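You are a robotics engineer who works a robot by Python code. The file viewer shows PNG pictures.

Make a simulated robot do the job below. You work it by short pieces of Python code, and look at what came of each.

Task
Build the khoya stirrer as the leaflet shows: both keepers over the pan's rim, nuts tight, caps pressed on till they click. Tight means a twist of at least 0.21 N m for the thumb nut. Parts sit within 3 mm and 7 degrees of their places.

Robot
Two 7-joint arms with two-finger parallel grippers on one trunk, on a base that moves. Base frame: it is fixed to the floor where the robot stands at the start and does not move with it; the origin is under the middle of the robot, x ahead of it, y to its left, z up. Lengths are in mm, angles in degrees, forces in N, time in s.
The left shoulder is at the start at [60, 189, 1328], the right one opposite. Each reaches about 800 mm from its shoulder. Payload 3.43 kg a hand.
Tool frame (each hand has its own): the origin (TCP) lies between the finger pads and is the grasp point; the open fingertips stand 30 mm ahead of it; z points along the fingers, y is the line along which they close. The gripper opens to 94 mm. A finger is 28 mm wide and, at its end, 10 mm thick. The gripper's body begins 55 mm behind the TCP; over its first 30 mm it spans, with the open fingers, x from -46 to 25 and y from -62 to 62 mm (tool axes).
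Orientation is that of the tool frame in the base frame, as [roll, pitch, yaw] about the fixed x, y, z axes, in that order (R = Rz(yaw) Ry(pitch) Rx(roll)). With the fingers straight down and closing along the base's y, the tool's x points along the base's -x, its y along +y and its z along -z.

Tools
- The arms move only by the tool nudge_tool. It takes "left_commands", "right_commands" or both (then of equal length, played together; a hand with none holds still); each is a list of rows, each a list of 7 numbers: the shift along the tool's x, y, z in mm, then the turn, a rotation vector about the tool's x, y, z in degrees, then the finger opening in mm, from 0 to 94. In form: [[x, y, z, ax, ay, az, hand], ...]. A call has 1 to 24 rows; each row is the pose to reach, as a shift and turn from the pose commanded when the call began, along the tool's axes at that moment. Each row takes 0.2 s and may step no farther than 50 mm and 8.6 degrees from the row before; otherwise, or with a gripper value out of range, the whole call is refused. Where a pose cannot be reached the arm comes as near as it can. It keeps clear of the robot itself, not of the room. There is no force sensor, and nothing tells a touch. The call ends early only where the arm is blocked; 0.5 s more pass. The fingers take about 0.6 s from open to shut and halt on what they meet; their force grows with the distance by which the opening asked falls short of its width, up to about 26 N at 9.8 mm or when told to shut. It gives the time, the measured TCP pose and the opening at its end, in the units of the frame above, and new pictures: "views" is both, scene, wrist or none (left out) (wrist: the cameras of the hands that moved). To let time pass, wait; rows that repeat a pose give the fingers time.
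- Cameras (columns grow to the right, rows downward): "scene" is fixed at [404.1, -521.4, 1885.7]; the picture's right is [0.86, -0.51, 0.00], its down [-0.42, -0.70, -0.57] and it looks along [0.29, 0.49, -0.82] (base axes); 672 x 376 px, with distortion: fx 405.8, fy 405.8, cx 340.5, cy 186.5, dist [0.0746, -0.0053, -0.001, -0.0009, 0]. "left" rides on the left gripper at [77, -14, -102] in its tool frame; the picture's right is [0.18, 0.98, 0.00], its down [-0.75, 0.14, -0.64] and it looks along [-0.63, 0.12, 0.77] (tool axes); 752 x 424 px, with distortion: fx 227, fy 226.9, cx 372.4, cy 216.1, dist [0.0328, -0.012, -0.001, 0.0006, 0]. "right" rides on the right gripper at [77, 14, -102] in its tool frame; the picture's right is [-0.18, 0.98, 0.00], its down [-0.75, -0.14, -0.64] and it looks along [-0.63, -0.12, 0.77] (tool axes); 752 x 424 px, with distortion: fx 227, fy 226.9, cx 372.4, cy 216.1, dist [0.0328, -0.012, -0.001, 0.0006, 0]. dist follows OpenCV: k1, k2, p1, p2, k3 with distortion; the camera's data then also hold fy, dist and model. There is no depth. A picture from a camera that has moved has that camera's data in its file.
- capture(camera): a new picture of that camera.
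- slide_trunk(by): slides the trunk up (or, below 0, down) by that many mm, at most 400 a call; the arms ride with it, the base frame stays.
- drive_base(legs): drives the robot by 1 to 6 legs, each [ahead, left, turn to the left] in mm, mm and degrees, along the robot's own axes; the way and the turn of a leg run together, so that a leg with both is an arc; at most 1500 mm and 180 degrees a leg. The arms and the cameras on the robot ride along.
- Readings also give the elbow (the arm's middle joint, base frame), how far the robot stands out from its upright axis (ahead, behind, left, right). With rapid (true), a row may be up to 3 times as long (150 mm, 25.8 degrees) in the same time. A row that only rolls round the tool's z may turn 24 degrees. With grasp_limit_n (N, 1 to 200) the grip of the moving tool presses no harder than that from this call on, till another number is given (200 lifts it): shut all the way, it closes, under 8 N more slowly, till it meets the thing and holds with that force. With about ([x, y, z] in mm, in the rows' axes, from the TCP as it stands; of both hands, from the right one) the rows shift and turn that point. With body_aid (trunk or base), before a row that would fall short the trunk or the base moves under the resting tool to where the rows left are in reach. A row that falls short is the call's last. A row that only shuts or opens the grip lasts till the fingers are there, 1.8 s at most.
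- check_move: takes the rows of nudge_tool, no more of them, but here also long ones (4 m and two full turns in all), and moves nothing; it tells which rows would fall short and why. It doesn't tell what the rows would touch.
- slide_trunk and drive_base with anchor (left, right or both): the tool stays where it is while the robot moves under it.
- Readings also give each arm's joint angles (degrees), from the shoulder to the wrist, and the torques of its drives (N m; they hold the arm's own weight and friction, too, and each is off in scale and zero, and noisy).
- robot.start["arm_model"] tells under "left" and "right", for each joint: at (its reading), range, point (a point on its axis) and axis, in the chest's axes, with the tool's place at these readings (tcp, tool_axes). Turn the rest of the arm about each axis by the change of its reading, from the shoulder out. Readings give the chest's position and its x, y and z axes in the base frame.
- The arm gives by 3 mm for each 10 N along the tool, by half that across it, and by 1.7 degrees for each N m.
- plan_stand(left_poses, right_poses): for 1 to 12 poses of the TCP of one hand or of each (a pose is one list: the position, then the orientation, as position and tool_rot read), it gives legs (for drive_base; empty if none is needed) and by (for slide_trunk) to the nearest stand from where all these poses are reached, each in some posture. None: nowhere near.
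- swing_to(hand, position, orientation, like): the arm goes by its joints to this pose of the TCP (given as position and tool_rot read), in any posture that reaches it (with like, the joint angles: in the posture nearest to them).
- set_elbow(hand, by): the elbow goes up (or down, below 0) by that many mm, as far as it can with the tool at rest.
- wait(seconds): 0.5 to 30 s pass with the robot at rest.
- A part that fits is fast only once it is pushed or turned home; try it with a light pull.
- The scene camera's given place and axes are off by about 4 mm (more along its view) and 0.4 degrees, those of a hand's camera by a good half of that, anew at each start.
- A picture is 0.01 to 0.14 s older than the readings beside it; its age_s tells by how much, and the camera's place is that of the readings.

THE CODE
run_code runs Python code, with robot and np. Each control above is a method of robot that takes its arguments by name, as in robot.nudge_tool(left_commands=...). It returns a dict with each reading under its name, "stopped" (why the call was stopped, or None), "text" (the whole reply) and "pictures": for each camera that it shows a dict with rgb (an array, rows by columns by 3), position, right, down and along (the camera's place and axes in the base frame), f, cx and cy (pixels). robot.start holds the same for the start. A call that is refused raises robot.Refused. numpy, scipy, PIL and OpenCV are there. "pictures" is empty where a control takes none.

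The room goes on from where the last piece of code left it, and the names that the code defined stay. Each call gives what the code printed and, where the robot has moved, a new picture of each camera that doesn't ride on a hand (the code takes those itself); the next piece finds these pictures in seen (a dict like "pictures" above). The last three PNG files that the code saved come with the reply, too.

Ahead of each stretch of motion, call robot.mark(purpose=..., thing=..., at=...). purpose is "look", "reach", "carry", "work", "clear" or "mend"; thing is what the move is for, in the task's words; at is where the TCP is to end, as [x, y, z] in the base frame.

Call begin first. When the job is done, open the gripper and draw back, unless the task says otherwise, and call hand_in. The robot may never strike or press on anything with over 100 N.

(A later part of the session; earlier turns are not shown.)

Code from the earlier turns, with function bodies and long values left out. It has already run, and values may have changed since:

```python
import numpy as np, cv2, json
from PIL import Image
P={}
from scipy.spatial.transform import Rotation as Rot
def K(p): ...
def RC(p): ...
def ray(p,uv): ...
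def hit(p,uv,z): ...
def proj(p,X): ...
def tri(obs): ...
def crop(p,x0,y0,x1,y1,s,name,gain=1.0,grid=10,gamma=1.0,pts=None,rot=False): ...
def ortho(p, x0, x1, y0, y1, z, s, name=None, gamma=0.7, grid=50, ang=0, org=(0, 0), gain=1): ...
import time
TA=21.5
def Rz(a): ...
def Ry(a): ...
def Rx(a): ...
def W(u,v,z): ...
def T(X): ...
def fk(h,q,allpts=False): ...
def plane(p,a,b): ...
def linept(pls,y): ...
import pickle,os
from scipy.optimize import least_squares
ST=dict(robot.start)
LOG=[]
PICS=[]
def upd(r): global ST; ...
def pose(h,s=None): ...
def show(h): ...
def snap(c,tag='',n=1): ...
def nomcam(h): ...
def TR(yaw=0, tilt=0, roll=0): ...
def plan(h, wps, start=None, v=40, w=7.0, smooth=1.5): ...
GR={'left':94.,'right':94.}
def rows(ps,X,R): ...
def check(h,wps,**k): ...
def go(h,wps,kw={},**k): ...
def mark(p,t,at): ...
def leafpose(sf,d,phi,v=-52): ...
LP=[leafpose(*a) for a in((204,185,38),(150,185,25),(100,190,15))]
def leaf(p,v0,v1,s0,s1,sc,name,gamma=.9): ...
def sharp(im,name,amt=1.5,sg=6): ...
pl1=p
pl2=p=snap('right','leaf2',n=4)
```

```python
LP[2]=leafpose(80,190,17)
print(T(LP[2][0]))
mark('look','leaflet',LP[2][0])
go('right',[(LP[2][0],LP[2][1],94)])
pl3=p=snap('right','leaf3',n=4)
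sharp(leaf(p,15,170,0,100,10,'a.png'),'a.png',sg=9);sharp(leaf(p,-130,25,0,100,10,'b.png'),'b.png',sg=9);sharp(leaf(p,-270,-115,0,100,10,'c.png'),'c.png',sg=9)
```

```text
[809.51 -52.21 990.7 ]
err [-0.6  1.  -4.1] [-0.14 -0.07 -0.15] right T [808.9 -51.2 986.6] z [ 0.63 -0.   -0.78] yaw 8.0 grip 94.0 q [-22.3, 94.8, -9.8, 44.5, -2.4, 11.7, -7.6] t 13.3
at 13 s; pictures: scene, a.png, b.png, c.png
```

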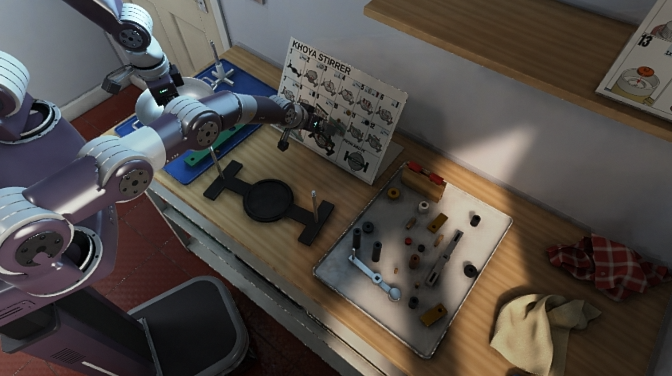

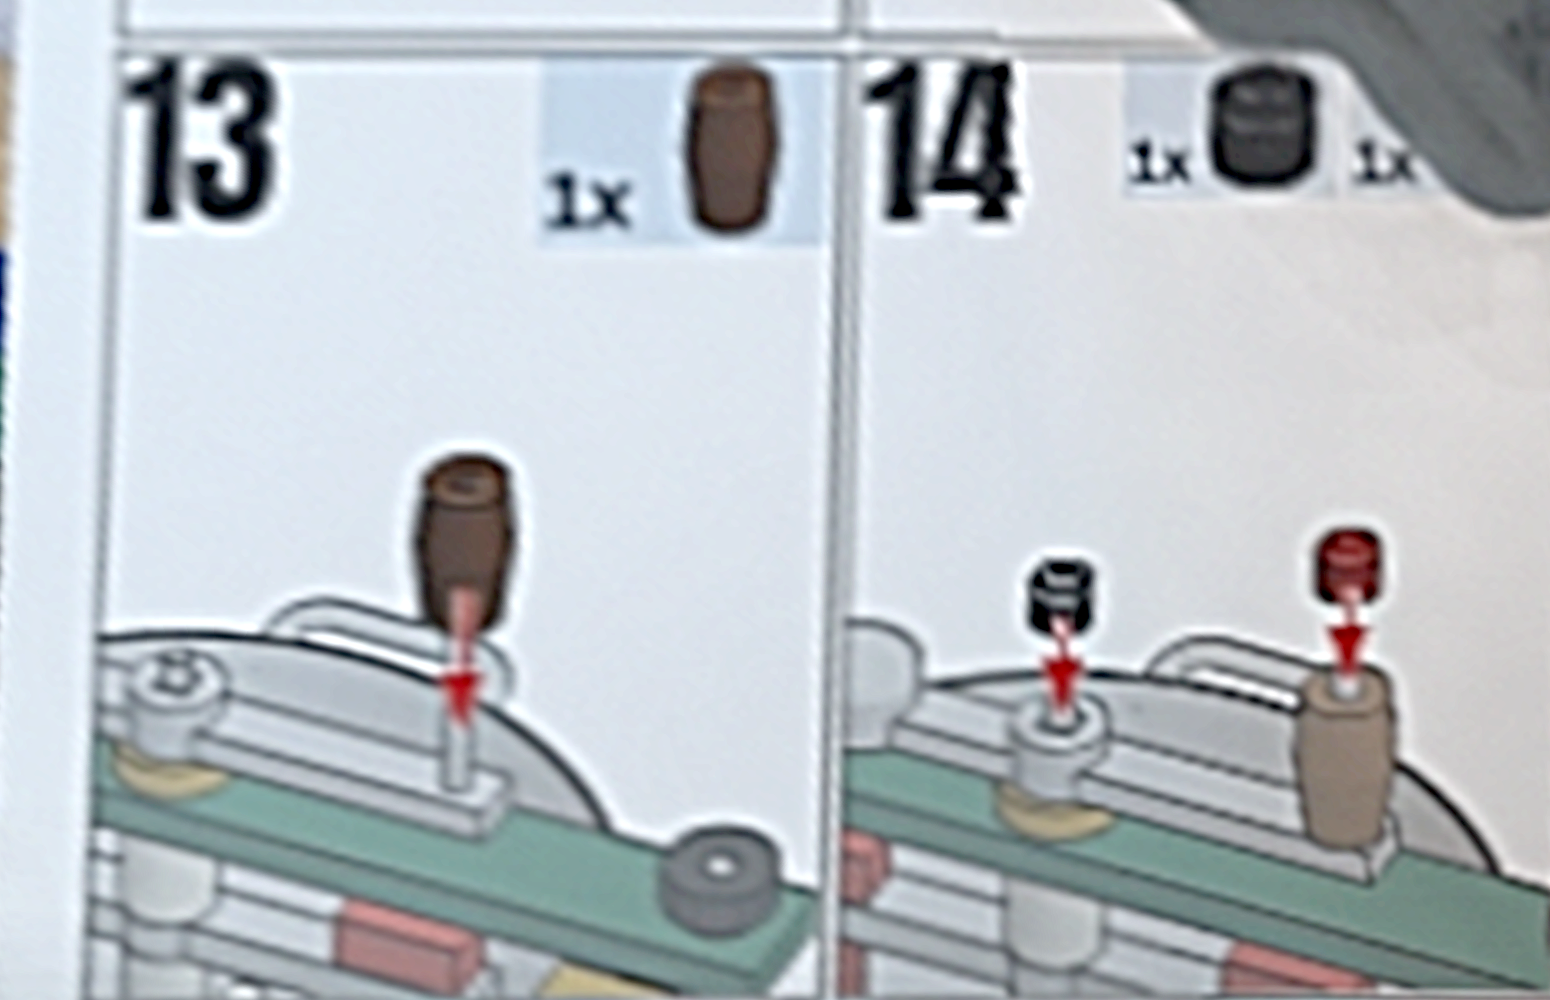

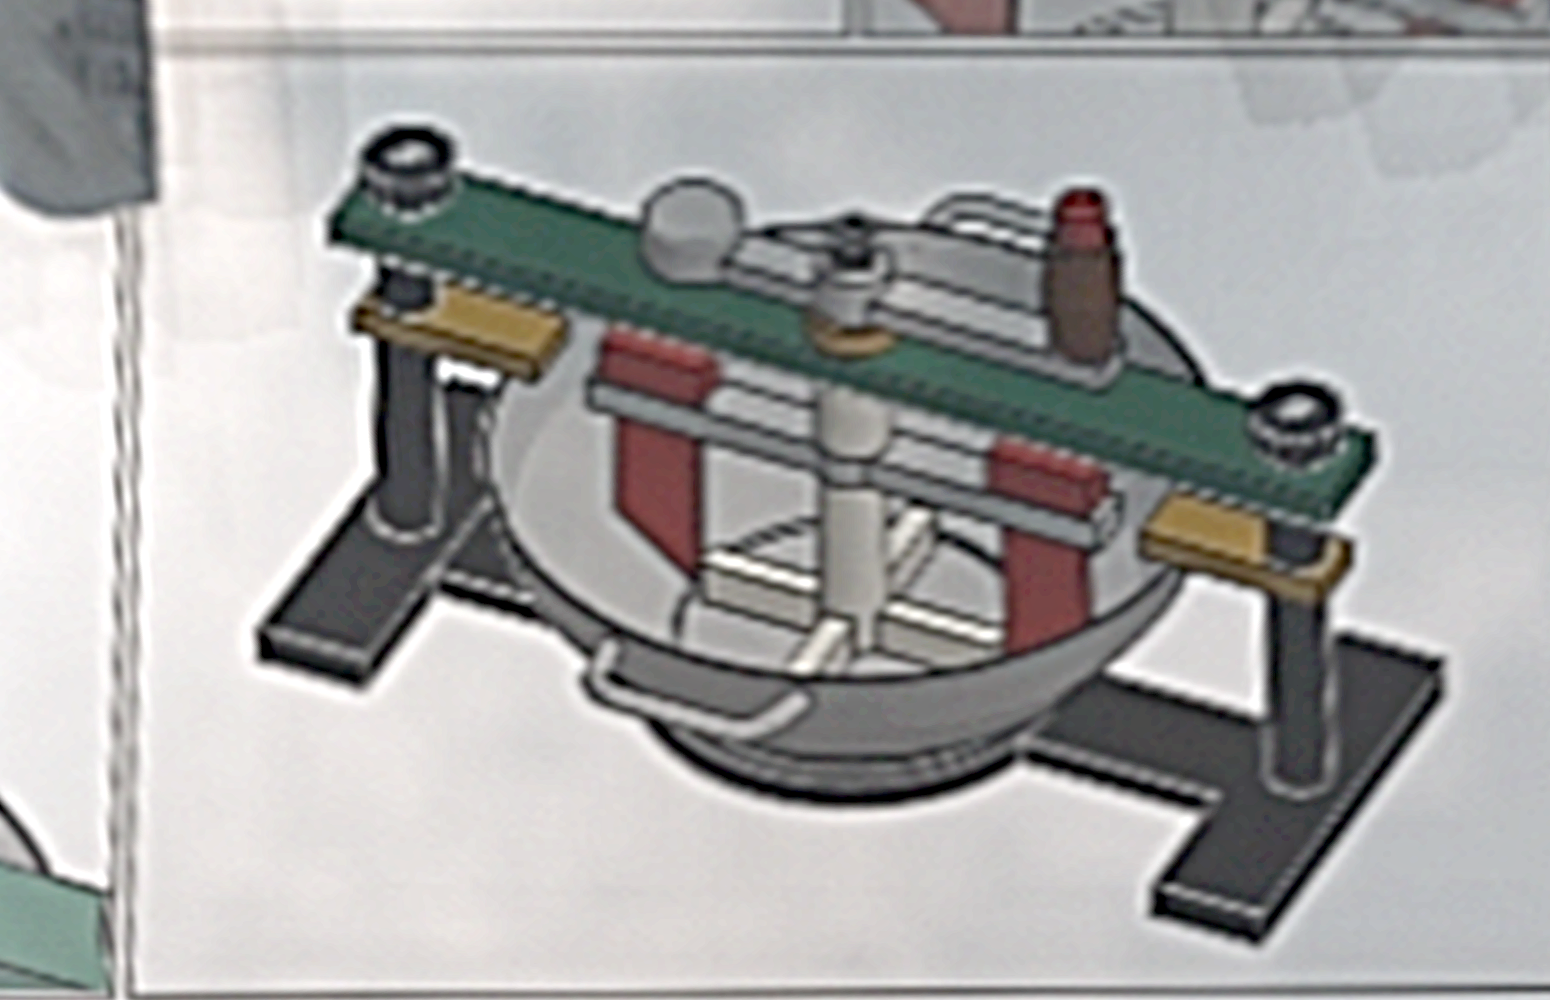

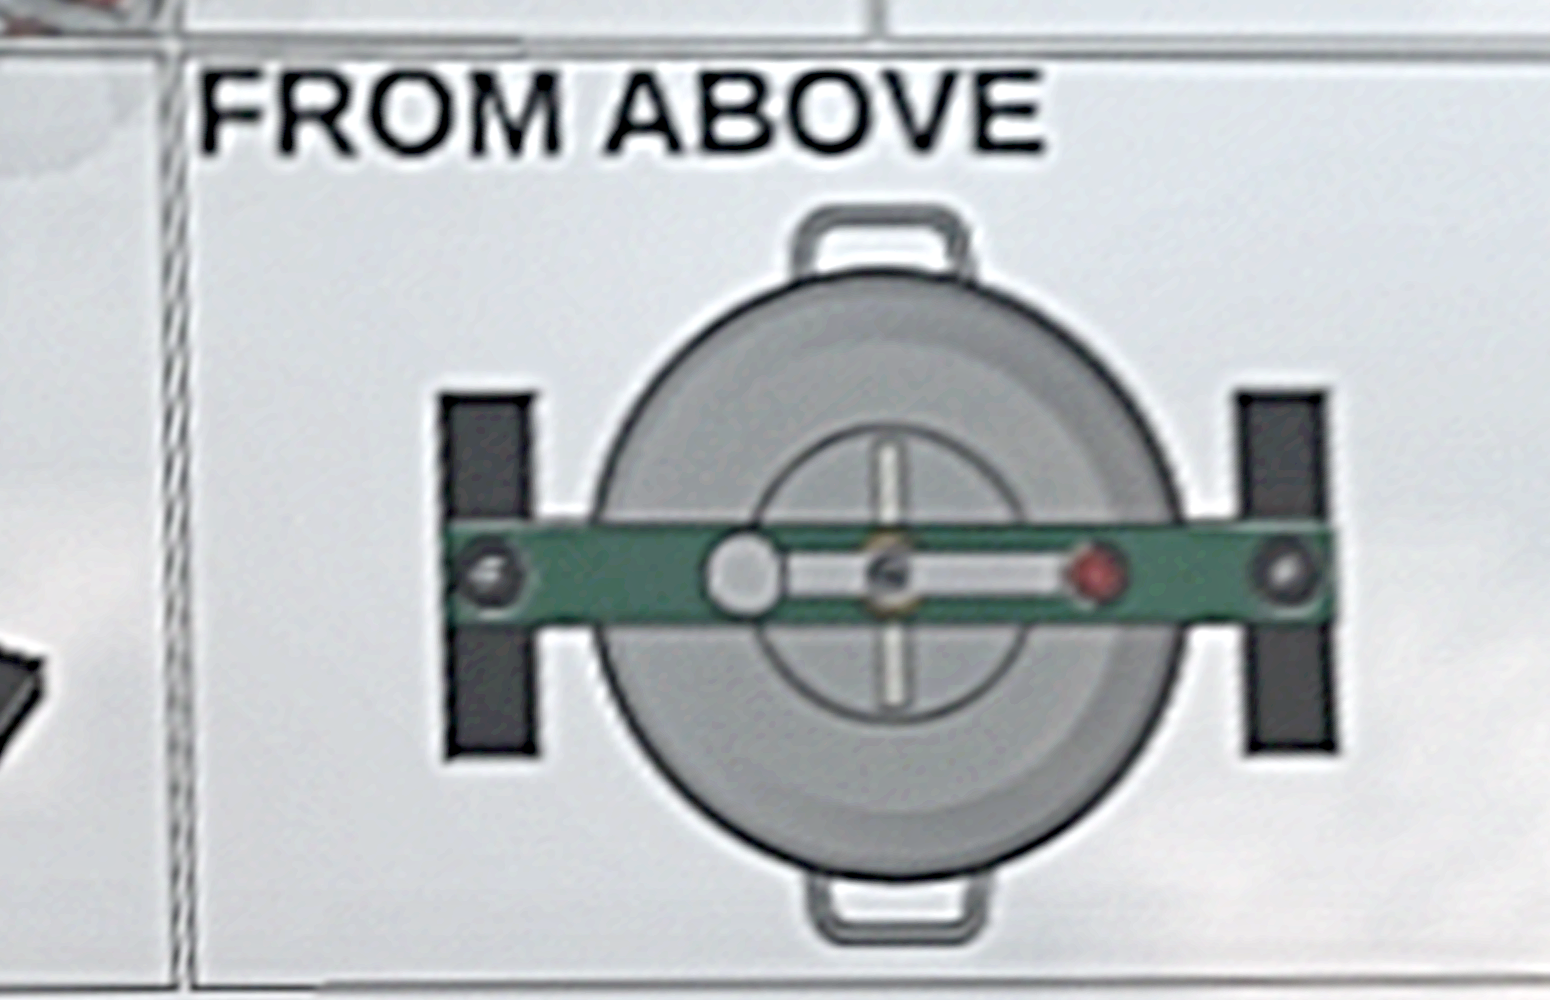

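```python
r=robot.capture(camera='right');print(r.keys(),r['text'])
t,Rm=nomcam('right')
for p in PICS:
    if p['cam']!='scene':
        X,R=p['tcp'];print(p['id'],p['cam'],p['tag'],R.T@(p['position']-X),np.degrees(Rot.from_matrix(nomcam(p['cam'])[1].T@R.T@RC(p)).as_rotvec()),p['position'])
for l in LOG: print(l['time'],l['chest position'],l['robot x, y, heading'],l['right_position'],l['left_position'],l['right_joint torques'])
print(LOG[-1]['text'])
for l in [robot.start]+LOG:
    for h in('left','right'):
        X,R=fk(h,l[h+'_joint angles']);C=np.array(l['chest axes']).T;X2,R2=pose(h,l)
        print(h,C@X+l['chest position']-X2,np.degrees(Rot.from_matrix(C@R@R2.T).as_rotvec()))
```

```text
dict_keys(['stopped', 'text', 'taken', 'pictures']) taken
1 left start [  77.75  -14.4  -101.53] [-0.  0. -0.] [ 261.1   73.9 1316.6]
2 right start [  78.05   14.63 -102.  ] [-0.  0.  0.] [ 234.6 -145.8 1315.2]
3 left A0 [  77.43  -14.83 -100.73] [-0.01  0.08 -0.08] [ 343.5  254.9 1315.8]
4 right A0 [  77.05   14.4  -102.17] [-0.    0.02 -0.05] [ 315.7   35.8 1316.5]
5 right leaf1 [  74.97   14.33 -103.72] [-0.   -0.15  0.14] [ 714.5  227.2 1132. ]
6 right leaf2 [  76.46   14.49 -101.28] [-0.04 -0.06  0.09] [ 688.5  215.5 1071.9]
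7 right leaf3 [  73.64   12.81 -102.81] [0.01 0.05 0.26] [ 657.4  203.5 1019.9]
6.2 [83.2, 181.6, 1327.9] [79.4, 179.6, 0.1] [392.5, 21.0, 1214.2] [420.6, 269.6, 1214.8] [-0.22, -5.62, -6.12, -3.13, 0.05, 0.07, 0.02]
9.9 [82.7, 182.5, 1328.4] [79.4, 179.6, 0.1] [833.6, 274.3, 1145.4] [421.3, 271.2, 1213.6] [0.08, -17.5, -10.62, -5.81, -0.01, -0.58, 0.05]
12.1 [84.3, 182.6, 1328.6] [79.4, 179.7, 0.1] [807.2, 261.6, 1061.9] [421.1, 271.2, 1213.7] [0.13, -17.65, -10.73, -5.34, 0.05, -0.76, 0.04]
13.3 [84.3, 182.6, 1328.6] [79.4, 179.6, 0.1] [771.4, 248.8, 986.6] [421.2, 271.1, 1213.7] [-0.19, -16.82, -10.42, -4.93, -0.12, -0.58, 0.15]
time: 13.3
left_position: [421.2, 271.1, 1213.7]
left_tool_rot: [-180.0, -0.2, 179.9]
left_grip_width: 94.0
left_joint angles: [-19.9, 9.8, 9.8, 125.9, 0.0, 34.5, 20.0]
left_joint torques: [0.13, -7.89, -7.43, -2.59, 0.06, -0.04, -0.14]
left_elbow: [247.9, 331.0, 1624.2]
right_position: [771.4, 248.8, 986.6]
right_tool_rot: [-171.5, 38.0, -145.2]
right_grip_width: 94.0
right_joint angles: [-22.3, 94.8, -9.8, 44.5, -2.4, 11.7, -7.6]
right_joint torques: [-0.19, -16.82, -10.42, -4.93, -0.12, -0.58, 0.15]
right_elbow: [438.3, 114.5, 1296.6]
right joints allow a turn about the tool's z of: [180.0, -160.0]
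trunk travel left (down, up): [-900.0, 90.0]
robot x, y, heading: [79.4, 179.6, 0.1]
stands out: [745.0, 248.0, 273.0, 274.0]
chest position: [84.3, 182.6, 1328.6]
chest axes: [[1.0, -0.0019, -0.0019], [0.0019, 1.0, -0.0005], [0.0019, 0.0005, 1.0]]
left [0.34 0.69 0.09] [ 0.   -0.2  -0.01]
right [-1.93  0.63  1.82] [ 0.  -0.   0.3]
left [ 0.01 -0.31  0.19] [ 0.   -0.2  -0.12]
right [-0.62 -0.48  0.98] [-0.01 -0.    0.19]
left [-2.78 -0.53  2.02] [-0.04 -0.13  0.09]
right [-3.22  0.15  2.51] [-0.05  0.05 -0.02]
left [-1.4  -0.27  0.7 ] [-0.   -0.05  0.09]
right [ 0.41 -0.44  1.76] [-0.05 -0.09 -0.02]
left [-0.82 -0.44  1.02] [-0.04 -0.15  0.08]
right [ 0.03 -0.34  2.73] [0.06 0.08 0.14]
at 13 s; pictures: none, as the robot has not moved
```

```python
for i in range(3):
    r=robot.capture(camera='right');p=r['pictures']['right'];print(p['position'],p['along'],p['age_s'],r['taken'])
    r=robot.capture(camera='left');p=r['pictures']['left'];print(p['position'],p['along'])
    time.sleep(.3)
print(PICS[7]['position'],PICS[7]['along'])
print('target cam',LP[2][0]+LP[2][1]@np.array([77.3,14.3,-102]))
X,R=pose('left');print(R.T@(p['position']-X))
p=snap('right','leaf3b',n=2);pl=snap('left','A1',n=2)
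Image.fromarray(np.vstack([p['rgb'],pl['rgb']])).resize((1128,1272),Image.LANCZOS).save('a.png')
print(os.listdir('.'))
```

```text
[ 657.4  203.5 1019.9] [ 0.91  0.36 -0.2 ] 0.119 
[ 342.7  256.9 1316.2] [ 0.63  0.12 -0.77]
[ 657.4  203.5 1019.9] [ 0.91  0.36 -0.2 ] 0.119 
[ 342.7  256.9 1316.2] [ 0.63  0.12 -0.77]
[ 657.4  203.5 1019.9] [ 0.91  0.36 -0.2 ] 0.119 
[ 342.7  256.9 1316.2] [ 0.63  0.12 -0.77]
[ 657.4  203.5 1019.9] [ 0.91  0.36 -0.2 ]
target cam [ 655.85  202.26 1020.96]
[  78.83  -14.34 -102.23]
['now.json', '.link', 'left0.png', '.new', 'a.png', '.mark', 'c.png', '.shown', 'right0.png', 'scene0.png', 'printed.txt', 'pics', 'b.png']
at 13 s; pictures: a.png
```

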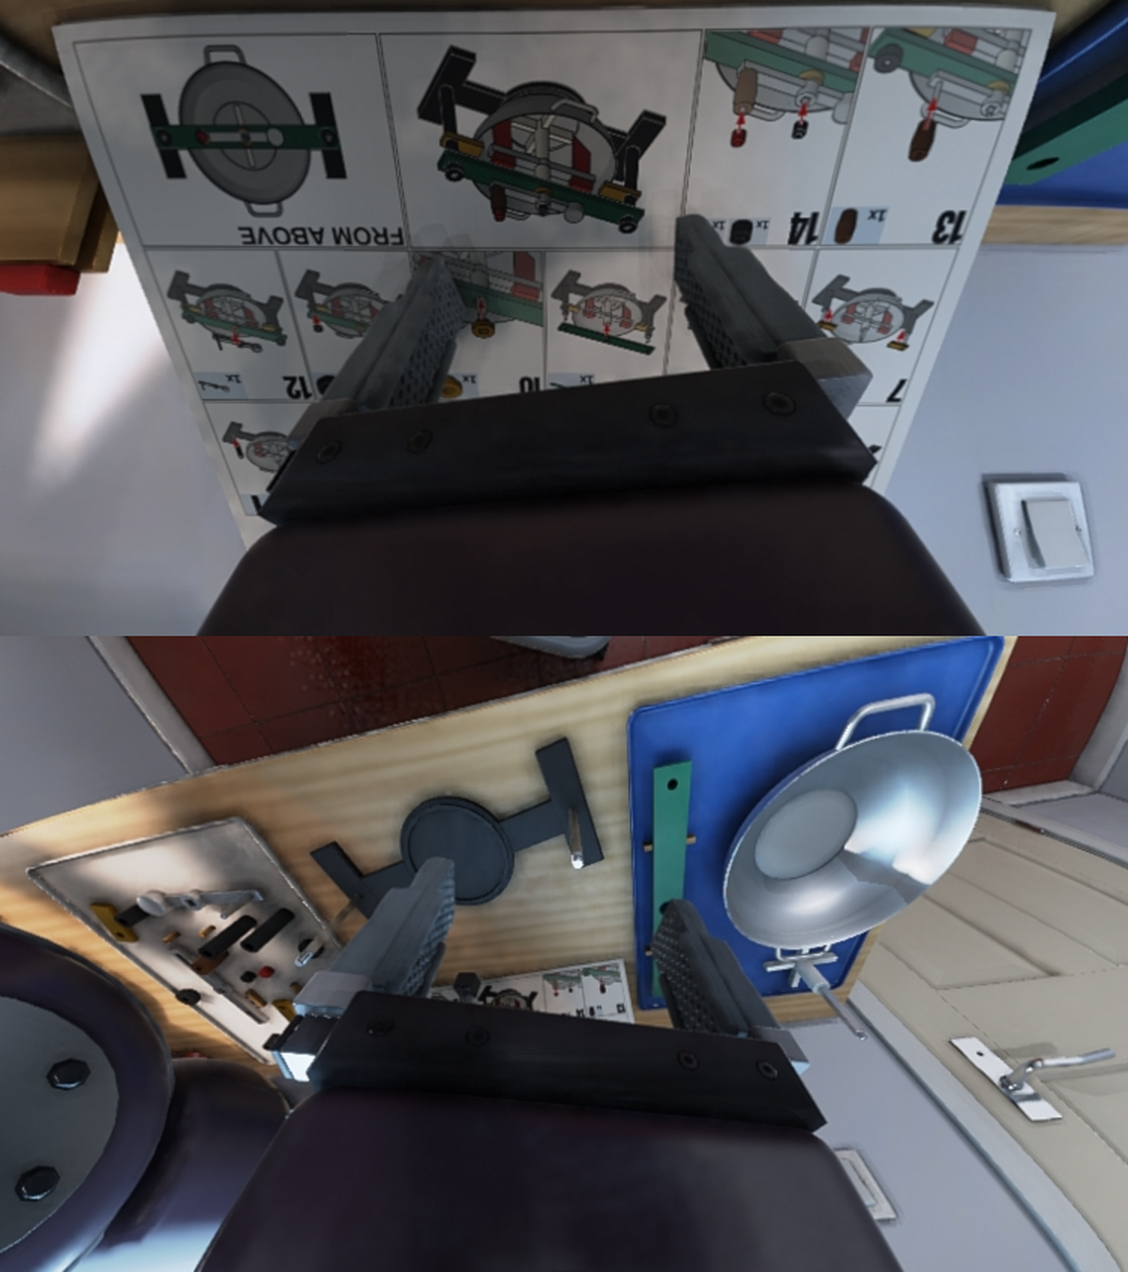

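```python
def mk(sg):
    a=np.radians(10.57);e=np.radians(39.88)
    rt=np.array([-sg*np.sin(a),np.cos(a),0]);al=np.array([-np.sin(e)*np.cos(a),-sg*np.sin(e)*np.sin(a),np.cos(e)])
    return np.array([77.3,sg*14.4,-101.8]),np.stack([rt,np.cross(al,rt),al],1)
NOM={'left':mk(-1),'right':mk(1)}
for h in NOM: print(np.degrees(Rot.from_matrix(NOM[h][1].T@nomcam(h)[1]).as_rotvec()))
def campose(p):
    t,Rm=NOM[p['cam']];R=RC(p)@Rm.T;return p['position']-R@t,R
def rv(R): return np.degrees(Rot.from_matrix(R).as_rotvec())
def blend(A,B,a): return A[0]+a*(B[0]-A[0]),Rot.from_rotvec(np.radians(a*rv(B[1]@A[1].T))).as_matrix()@A[1]
CMD={'right':blend(campose(PICS[-2]),pose('right'),.25),'left':blend(campose(PICS[-1]),pose('left'),.5)}
def snap(c,tag='',n=2):
    ims=[]
    for i in range(n):
        r=robot.capture(camera=c);p=dict(r['pictures'][c]);ims.append(p['rgb'].astype(np.float32))
    p['rgb']=np.mean(ims,0).round().astype(np.uint8);p['cam']=c;p['tag']=tag;p['id']=len(PICS)
    if c!='scene': p['tcp']=pose(c);p['grip']=ST[c+'_grip_width'];p['cmd']=CMD[c];p['q']=ST[c+'_joint angles'];p['tq']=ST[c+'_joint torques']
    PICS.append(p);return p
def check(h,wps,**k):
    ps=plan(h,wps,start=(*CMD[h],GR[h]),**k);st=max(1,int(np.ceil(len(ps)/24)));n=len(ps);ps=ps[::-1][::st][::-1]
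    r=robot.check_move(**{h+'_commands':rows(ps,*CMD[h])});print(n,r['text'][:700]);return r
def go(h,wps,tag='',a=0.0,kw={},smooth=2.0,pic=True,**k):
    ps=plan(h,wps,start=(*CMD[h],GR[h]),smooth=smooth,**k)
    nch=int(np.ceil(len(ps)/24));sz=int(np.ceil(len(ps)/nch))
    for i in range(0,len(ps),sz):
        ch=ps[i:i+sz];r=upd(robot.nudge_tool(**{h+'_commands':rows(ch,*CMD[h])},**kw));CMD[h]=ch[-1][:2];GR[h]=ch[-1][2]
        if r.get('stopped'):
            print(r['text']);CMD[h]=pose(h);raise RuntimeError('stopped')
    if not pic: return r
    time.sleep(.8);p=snap(h,tag);C=campose(p);M=pose(h);X,R=CMD[h]
    print(f"#{p['id']} {tag} cmdT",T(X).round(1),'read-cmd',T(M[0]-X).round(1),'cam-cmd',T(C[0]-X).round(1),'rot',T(rv(C[1]@R.T)).round(2),'grip',ST[h+'_grip_width'],'\n   q',ST[h+'_joint angles'],'tq',ST[h+'_joint torques'],'t',ST['time'])
    if a: CMD[h]=blend(CMD[h],blend(C,M,.35),a);p['cmd']=CMD[h]
    return p
def big(p,name='a.png',s=2,gamma=.75,grid=20,**k): return crop(p,0,0,p['rgb'].shape[1],300 if p['cam']!='scene' else 376,s,name,gamma=gamma,grid=grid,**k)
wps=[(W(720,-70,1075),TR(5,25),94),(W(600,-250,1110),TR(10,5),94),(W(510,-330,1075),TR(15,0),94)]
check('right',wps)
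mark('clear','leaflet',wps[-1][0])
p=go('right',wps,'park',a=.5);big(p)
```

```text
[-0.21 -0.    0.06]
[-0.03  0.07 -0.08]
14 every row is in reach
#10 park cmdT [ 510. -330. 1075.] read-cmd [-0.1 -0.6 -0.6] cam-cmd [ 1.1 -0.6 -0.4] rot [-0.21 -0.07  0.12] grip 94.0 
   q [13.9, 54.8, 1.1, 88.6, -0.3, 35.2, -50.5] tq [-0.3, -14.49, -8.25, -3.2, 0.0, -0.02, 0.04] t 17.2
at 17 s; pictures: scene, a.png
```

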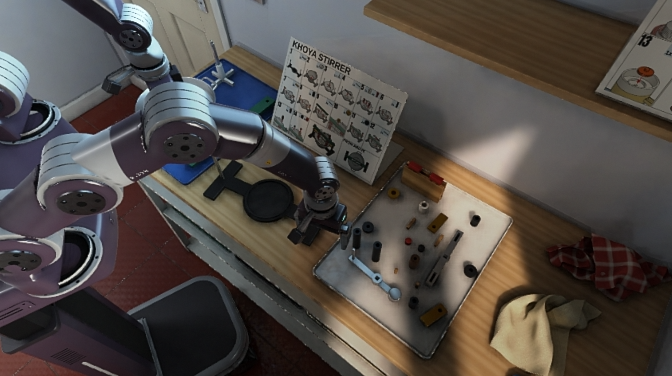

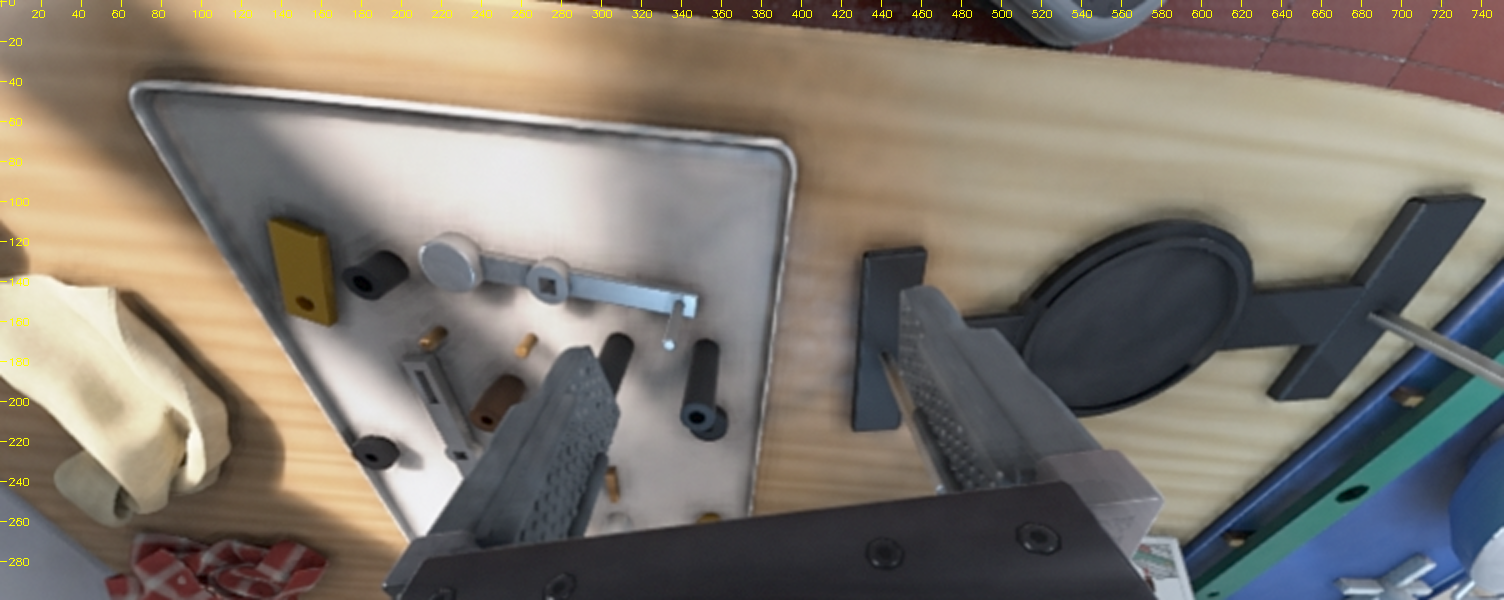

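```python
crop(PICS[10],410,85,752,225,5,'a.png',gamma=.6)
crop(PICS[9],195,55,415,200,7,'b.png',gamma=.6)
crop(PICS[9],470,30,670,280,5,'c.png',gamma=.9)
```

```text
at 17 s; pictures: a.png, b.png, c.png
```

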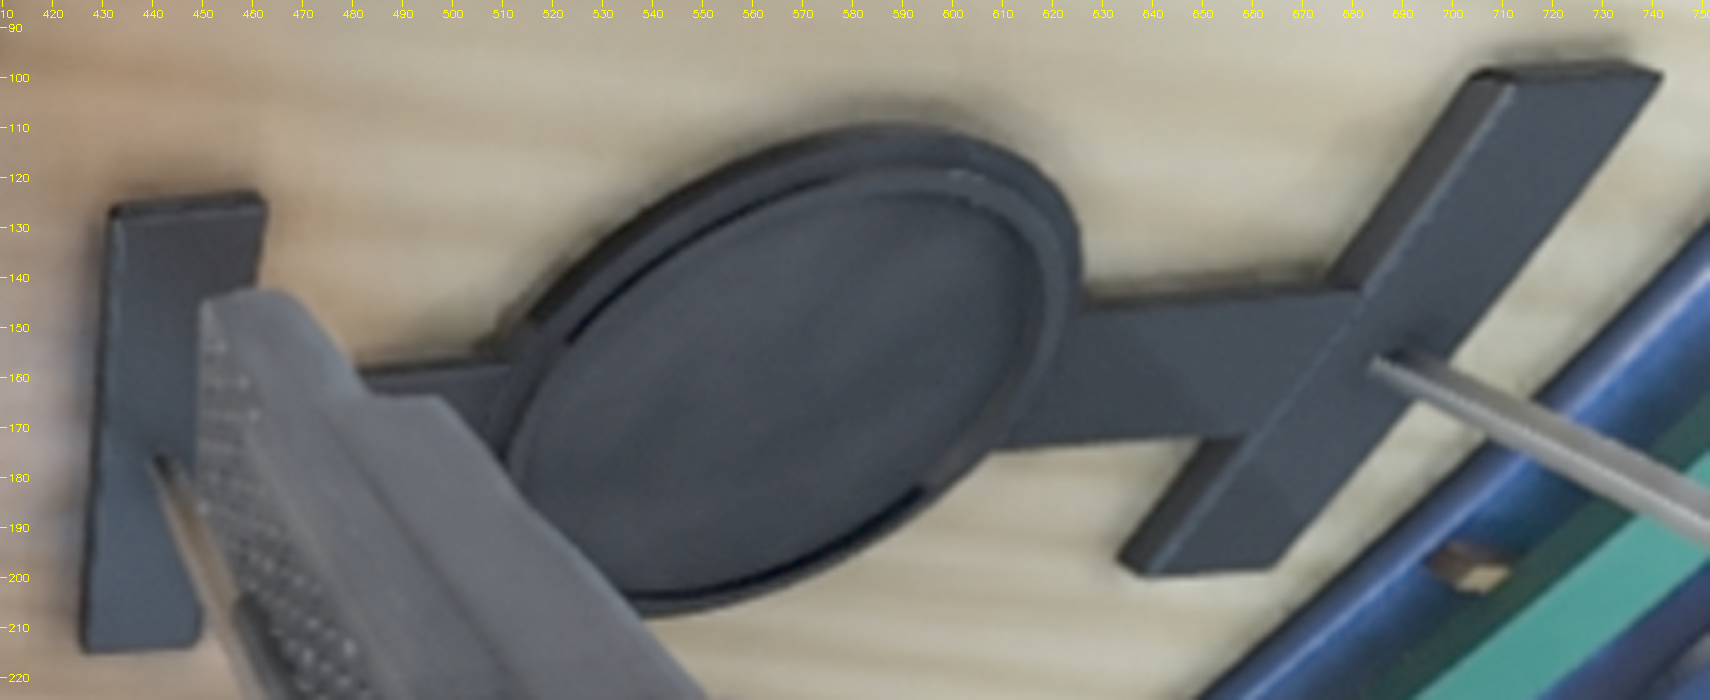

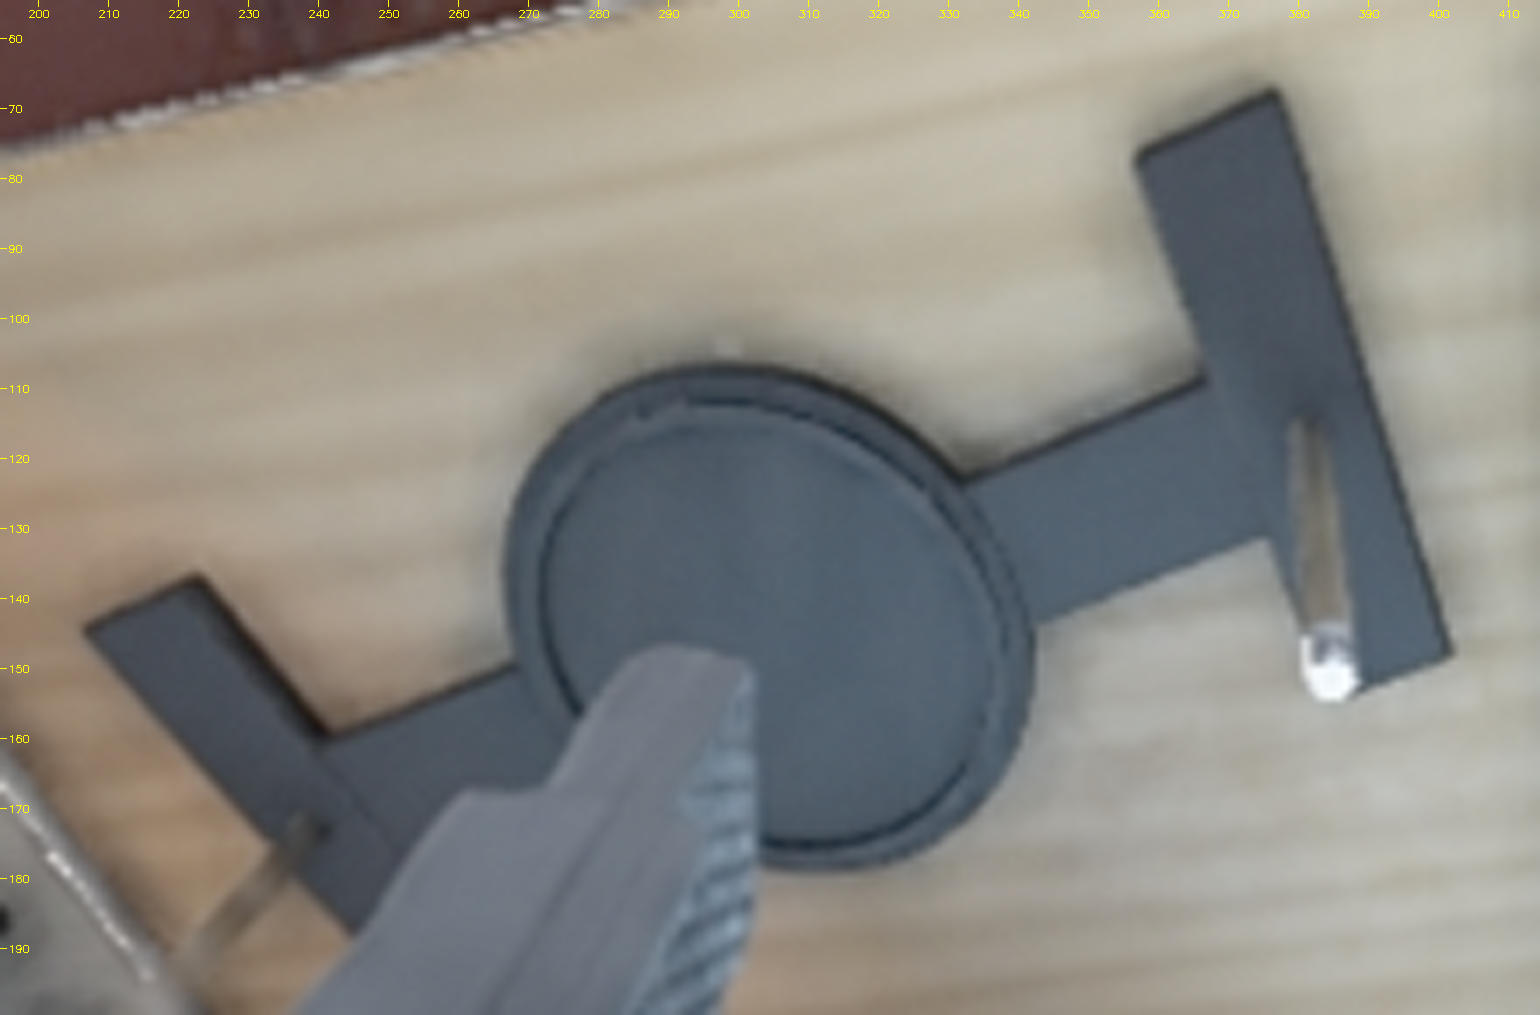

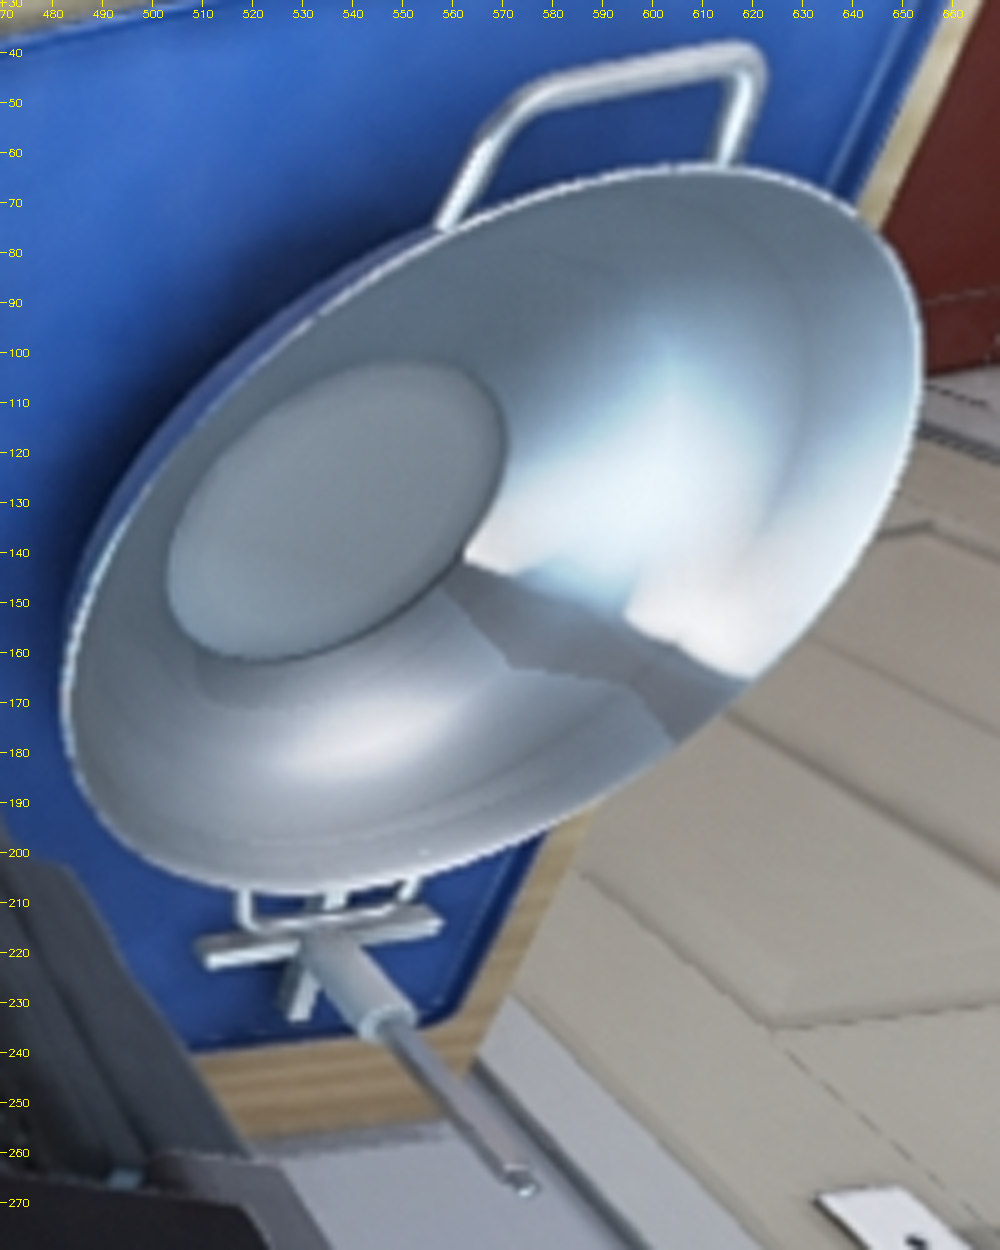

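```python
from scipy.sparse import lil_matrix
OBS={}  # (pid,name)->(uv,sigma)
CIR={}  # (pid,name)->(uvs,sigma)
def ob(pid,x0,y0,s,sig=.5,**k):
    for n,v in k.items():
        v=np.array(v,float);uv=v/s-.5+[x0,y0]
        if v.ndim==2: CIR[pid,n]=(uv,sig)
        else: OBS[pid,n]=(uv,sig)
PT={};CI={}
MOUNT={c:np.zeros(6) for c in('left','right','scene')};DP={}
def base_pose(p):
    if p['cam']=='scene': return None
    C=campose(p)
    if p['tag'].startswith('leaf'): return C
    M=blend(C,p['tcp'],.4)
    return blend(M,p['cmd'],.35) if 'cmd' in p and not p.get('nocmd') else M
def E(w): return Rot.from_rotvec(np.radians(w)).as_matrix()
def toolpose(p,dp=None):
    dp=DP.get(p['id'],np.zeros(6)) if dp is None else dp
    X,R=p.get('bp') or base_pose(p);return X+dp[:3],E(dp[3:])@R
def cal(p,m=None,dp=None):
    if isinstance(p,int): p=PICS[p]
    m=MOUNT[p['cam']] if m is None else m;q=dict(p)
    if p['cam']=='scene': q['position']=p['position']+m[:3];Rc=RC(p)@E(m[3:])
    else:
        X,R=toolpose(p,dp);t,Rm=NOM[p['cam']];q['position']=X+R@(t+m[:3]);Rc=R@Rm@E(m[3:])
    q['right'],q['down'],q['along']=Rc.T;return q
def norm(p,uv): return cv2.undistortPointsIter(np.array(uv,float).reshape(-1,1,2),K(p),np.array(p['dist'],float),None,None,(3,50,1e-9)).reshape(-1,2)
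EXTRA=[]
def BA(verbose=True,sp=.5,sr=.06):
    pids=sorted({k[0] for k in list(OBS)+list(CIR)})
    for i in pids: PICS[i]['bp']=base_pose(PICS[i])
    names=sorted({k[1] for k in OBS})
    for n in list(names):
        o=[(cal(k[0]),OBS[k][0]) for k in OBS if k[1]==n]
        if len(o)<2 and n not in PT: names.remove(n);continue
        if n not in PT: PT[n]=T(tri(o)[0])
    cn=sorted({k[1] for k in CIR});cams=['left','right','scene'];hp=[i for i in pids if PICS[i]['cam']!='scene']
    x0=np.concatenate([MOUNT[c] for c in cams]+[DP.get(i,np.zeros(6)) for i in hp]+[PT[n] for n in names]+[CI[n] for n in cn])
    o1=18;o2=o1+6*len(hp);o3=o2+3*len(names)
    NO={k:norm(PICS[k[0]],v[0])[0] for k,v in OBS.items() if k[1] in names};NC={k:norm(PICS[k[0]],v[0]) for k,v in CIR.items()}
    RT=Rz(TA);RS=RC(PICS[0])
    def un(x):
        return ({c:x[6*i:6*i+6] for i,c in enumerate(cams)},{p:x[o1+6*i:o1+6*i+6] for i,p in enumerate(hp)},{n:x[o2+3*i:o2+3*i+3] for i,n in enumerate(names)},{n:x[o3+4*i:o3+4*i+4] for i,n in enumerate(cn)})
    def res(x,det=False):
        m,dp,pt,ci=un(x);cp={};Em={c:E(m[c][3:]) for c in cams}
        Ed=dict(zip(hp,E(x[o1:o2].reshape(-1,6)[:,3:])))
        for i in pids:
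            p=PICS[i];c=p['cam']
            if c=='scene': cp[i]=(RT.T@(p['position']+m[c][:3]),RT.T@RS@Em[c])
            else:
                X,R=p['bp'];R=Ed[i]@R;cp[i]=(RT.T@(X+dp[i][:3]+R@(NOM[c][0]+m[c][:3])),RT.T@R@NOM[c][1]@Em[c])
        r={}
        for k,nn in NO.items():
            o,R=cp[k[0]];c=(pt[k[1]]-o)@R;r[k]=(c[:2]/c[2]-nn)*PICS[k[0]]['f']/OBS[k][1]
        for k,nn in NC.items():
            o,R=cp[k[0]];cu,cv,cz,rr=ci[k[1]];d=np.c_[nn,np.ones(len(nn))]@R.T;h=o+d*((cz-o[2])/d[:,2])[:,None]
            a=np.arctan2(h[:,1]-cv,h[:,0]-cu);Q=np.c_[cu+rr*np.cos(a),cv+rr*np.sin(a),np.full(len(a),cz)];tg=np.c_[-np.sin(a),np.cos(a),0*a]
            n=np.cross(Q-o,tg)@R;r['c',*k]=(n[:,0]*nn[:,0]+n[:,1]*nn[:,1]+n[:,2])/np.hypot(n[:,0],n[:,1])*PICS[k[0]]['f']/CIR[k][1]
        for c in cams: s=1.7 if c=='scene' else 1;r['m',c]=m[c]/(s*np.array([1.8,1.8,1.8,.2,.2,.2]))
        for i in hp: r['d',i]=dp[i]/np.array([sp]*3+[sr]*3)/PICS[i].get('loose',1)
        for j,f in enumerate(EXTRA): r['x',j]=np.atleast_1d(f(pt,ci,m))
        return r if det else np.concatenate(list(r.values()))
    s=least_squares(res,x0,loss='soft_l1',f_scale=2,max_nfev=25,x_scale='jac')
    m,dp,pt,ci=un(s.x);MOUNT.update(m);DP.update(dp);PT.update(pt);CI.update(ci)
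    sd=un(np.sqrt(np.diag(np.linalg.pinv(s.jac.T@s.jac))))
    r=res(s.x,True);print('rms',np.sqrt(np.mean(s.fun**2)).round(2),'bad',{k:v.round(1).tolist() for k,v in r.items() if np.abs(v).max()>2.6 and len(v)<7},{k:np.abs(v).max().round(1) for k,v in r.items() if np.abs(v).max()>2.6 and len(v)>=7})
    for c in cams: print(c,m[c],'+-',sd[0][c])
    for n in names:
        if verbose is True or (verbose and n in verbose): print(n,pt[n],'+-',sd[2][n])
    for n in cn:
        if verbose is True or (verbose and n in verbose): print(n,ci[n],'+-',sd[3][n])
ob(10,410,85,5,.7,LNO=(1664,74),LNI=(1512,85),LFI=(1148,578),LFO=(1274,568),rodL0=(1386,362),RNO=(115,218),RNI=(268,208),RFO=(88,654),rodR0=(162,465))
ob(9,195,55,7,LNI=(1137,165),LNO=(1280,97),LFO=(1453,654),RNO=(86,632),RNI=(196,586),rodL0=(1307,432),rodR0=(308,830),rodL1=(1332,680))
ob(1,280,110,5,LNI=(801,167),LNO=(894,137),RNI=(170,391),RFO=(247,621),RFI=(309,603),rodL0=(878,310),rodR0=(209,520))
ob(2,480,50,4,LNI=(527,195),LNO=(636,133),LFO=(675,379),LFI=(582,427),rodL0=(606,296),brN=(980,132),brF=(822,666))
ob(0,125,30,5,LNO=(392,820),LNI=(441,846),LFI=(587,672),LFO=(539,650),RNI=(868,1048),RNO=(921,1071),RFO=(1044,874),RFI=(993,852),rodL0=(487,740),rodR0=(957,958),rodL1=(426,585),rodR1=(942,810),brN=(338,645),brM=(536,491),brF=(711,355),shaft1=(432,58))
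ob(1,280,110,5,brN=(1187,252),brM=(1109,554))
ob(1,520,40,4,shaft1=(392,1030))
ob(9,470,30,5,shaft1=(527,1188))
ob(9,470,30,5,rim=[(700,163),(560,185),(440,232),(300,322),(170,455),(85,600),(61,705),(85,795),(160,862),(300,893),(450,870),(600,800),(760,672),(880,515),(923,370),(890,245),(810,182)],pfloor=[(420,363),(300,392),(200,485),(167,580),(200,645),(280,660),(380,620),(465,545),(507,450),(490,392)])
ob(1,520,40,4,rim=[(580,418),(450,438),(300,498),(170,603),(100,690),(90,740),(130,800),(240,825),(380,800),(500,742),(620,660),(690,560),(698,500),(660,437)],pfloor=[(390,520),(350,597),(280,643),(200,660),(150,640)])
ob(0,125,30,5,rim=[(300,233),(200,252),(110,298),(62,365),(170,510),(280,503),(370,462),(440,390),(455,335),(425,275),(370,243)],pfloor=[(310,386),(250,400),(208,450),(215,490),(385,420),(360,393)])
ob(9,195,55,7,disc=[(1035,660),(1010,760),(930,840),(830,872),(503,580),(520,490),(580,410),(1020,590)],ringin=[(548,600),(575,700),(830,845),(930,795),(975,710)])
CI.update(rim=np.array([645,403,950,125.]),pfloor=np.array([645,403,868,60.]),disc=np.array([577,-55,872,75.]),ringin=np.array([577,-55,876,64.]))
del CIR[9,'disc'],CIR[9,'ringin']
BA()
crop(PICS[4],350,20,700,270,4,'a.png',gamma=.6)
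```

```text
rms 0.71 bad {} {('c', 1, 'rim'): np.float64(2.7)}
left [ 2.87 -0.96 -2.52 -0.06 -0.09 -0.04] +- [1.72 1.34 2.01 0.13 0.13 0.13]
right [-1.08 -0.13  3.44 -0.01 -0.09 -0.03] +- [1.51 1.39 2.13 0.17 0.15 0.14]
scene [ 1.98 -0.94  1.2  -0.46 -0.22  0.27] +- [2.86 2.47 2.89 0.14 0.14 0.16]
LFI [615.44  97.76 873.23] +- [1.92 2.28 3.09]
LFO [609.25 134.76 872.91] +- [1.73 1.85 2.81]
LNI [472.73  72.59 871.58] +- [1.53 1.56 2.58]
LNO [465.94 108.18 874.13] +- [1.54 1.61 2.6 ]
RFI [ 667.1  -189.81  871.48] +- [2.53 1.81 3.78]
RFO [ 671.63 -225.56  874.94] +- [2.38 1.65 3.51]
RNI [ 524.53 -214.27  870.39] +- [1.58 1.52 2.89]
RNO [ 530.15 -251.29  871.69] +- [1.61 1.54 3.02]
brF [856.5  213.69 891.62] +- [4.63 4.09 4.72]
brM [692.42 215.67 891.93] +- [3.71 3.33 4.82]
brN [527.84 218.28 892.83] +- [2.46 2.94 3.83]
rodL0 [541.09 103.12 874.4 ] +- [1.59 1.67 2.66]
rodL1 [ 543.26  103.54 1021.69] +- [1.85 1.61 3.17]
rodR0 [ 597.5  -221.45  876.55] +- [1.72 1.52 2.92]
shaft1 [ 857.55  439.26 1026.46] +- [4.3  3.99 3.67]
pfloor [634.41 392.46 869.82  58.5 ] +- [2.47 3.08 4.12 0.58]
rim [633.92 392.66 945.55 124.23] +- [2.06 2.52 2.98 0.65]
at 17 s; pictures: a.png
```

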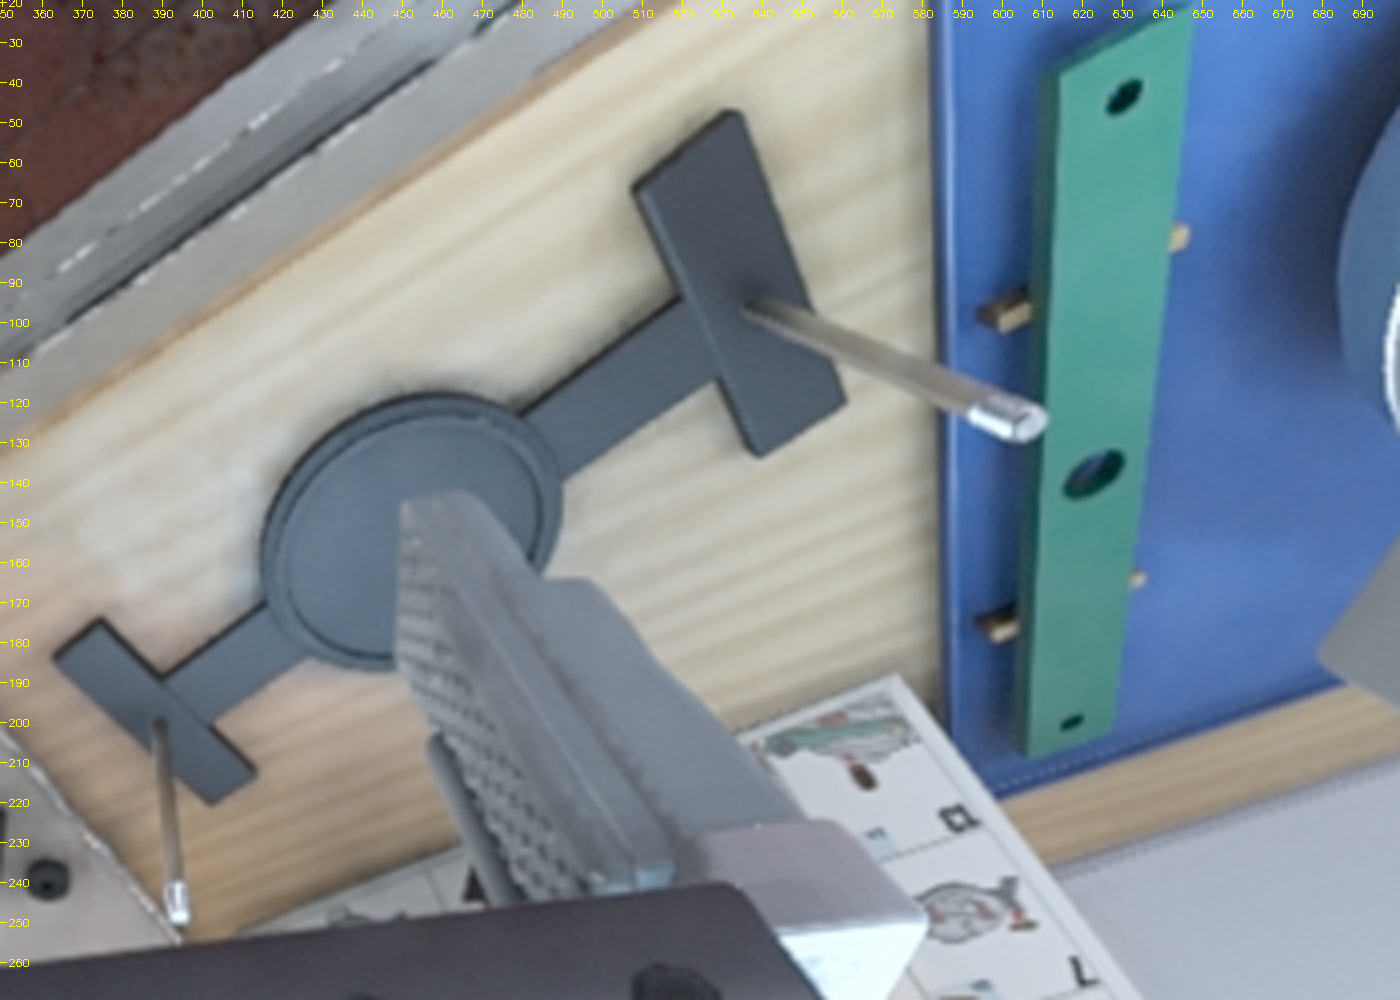

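```python
ob(4,350,20,4,LNI=(643,193),LNO=(741,113),LFO=(848,402),LFI=(760,456),RNO=(53,659),RNI=(100,622),RFO=(212,805),RFI=(258,775),rodL0=(752,308),rodR0=(160,723),rodL1=(1028,423),rodR1=(179,916),brN=(1125,97),brM=(1094,473),brF=(1072,722))
def tproj(h,X,m=None):
    m=MOUNT[h] if m is None else m;t,Rm=NOM[h];q=dict(P[h]);q['position']=t+m[:3];q['right'],q['down'],q['along']=(Rm@E(m[3:])).T
    return proj(q,X)
def tcam(p,m=None):
    h=p['cam'];m=MOUNT[h] if m is None else m;t,Rm=NOM[h];q=dict(p);q['position']=t+m[:3];q['right'],q['down'],q['along']=(Rm@E(m[3:])).T;return q
def fing(w):
    o=[]
    for s in(-1,1):
        o+=[[x,s*w/2,30] for x in np.linspace(-14,14,8)]+[[x,s*w/2,z] for x in(-14,14) for z in np.arange(-30,30,5)]+[[14,s*(w/2+y),30] for y in(2.5,5,7.5,10)]
    return np.array(o)
crop(PICS[5],200,130,600,300,4,'a.png',gamma=.6,pts=tproj('right',fing(94),np.zeros(6)))
crop(PICS[1],180,130,580,300,4,'b.png',gamma=.7,pts=tproj('left',fing(94),np.zeros(6)))
```

```text
at 17 s; pictures: a.png, b.png
```

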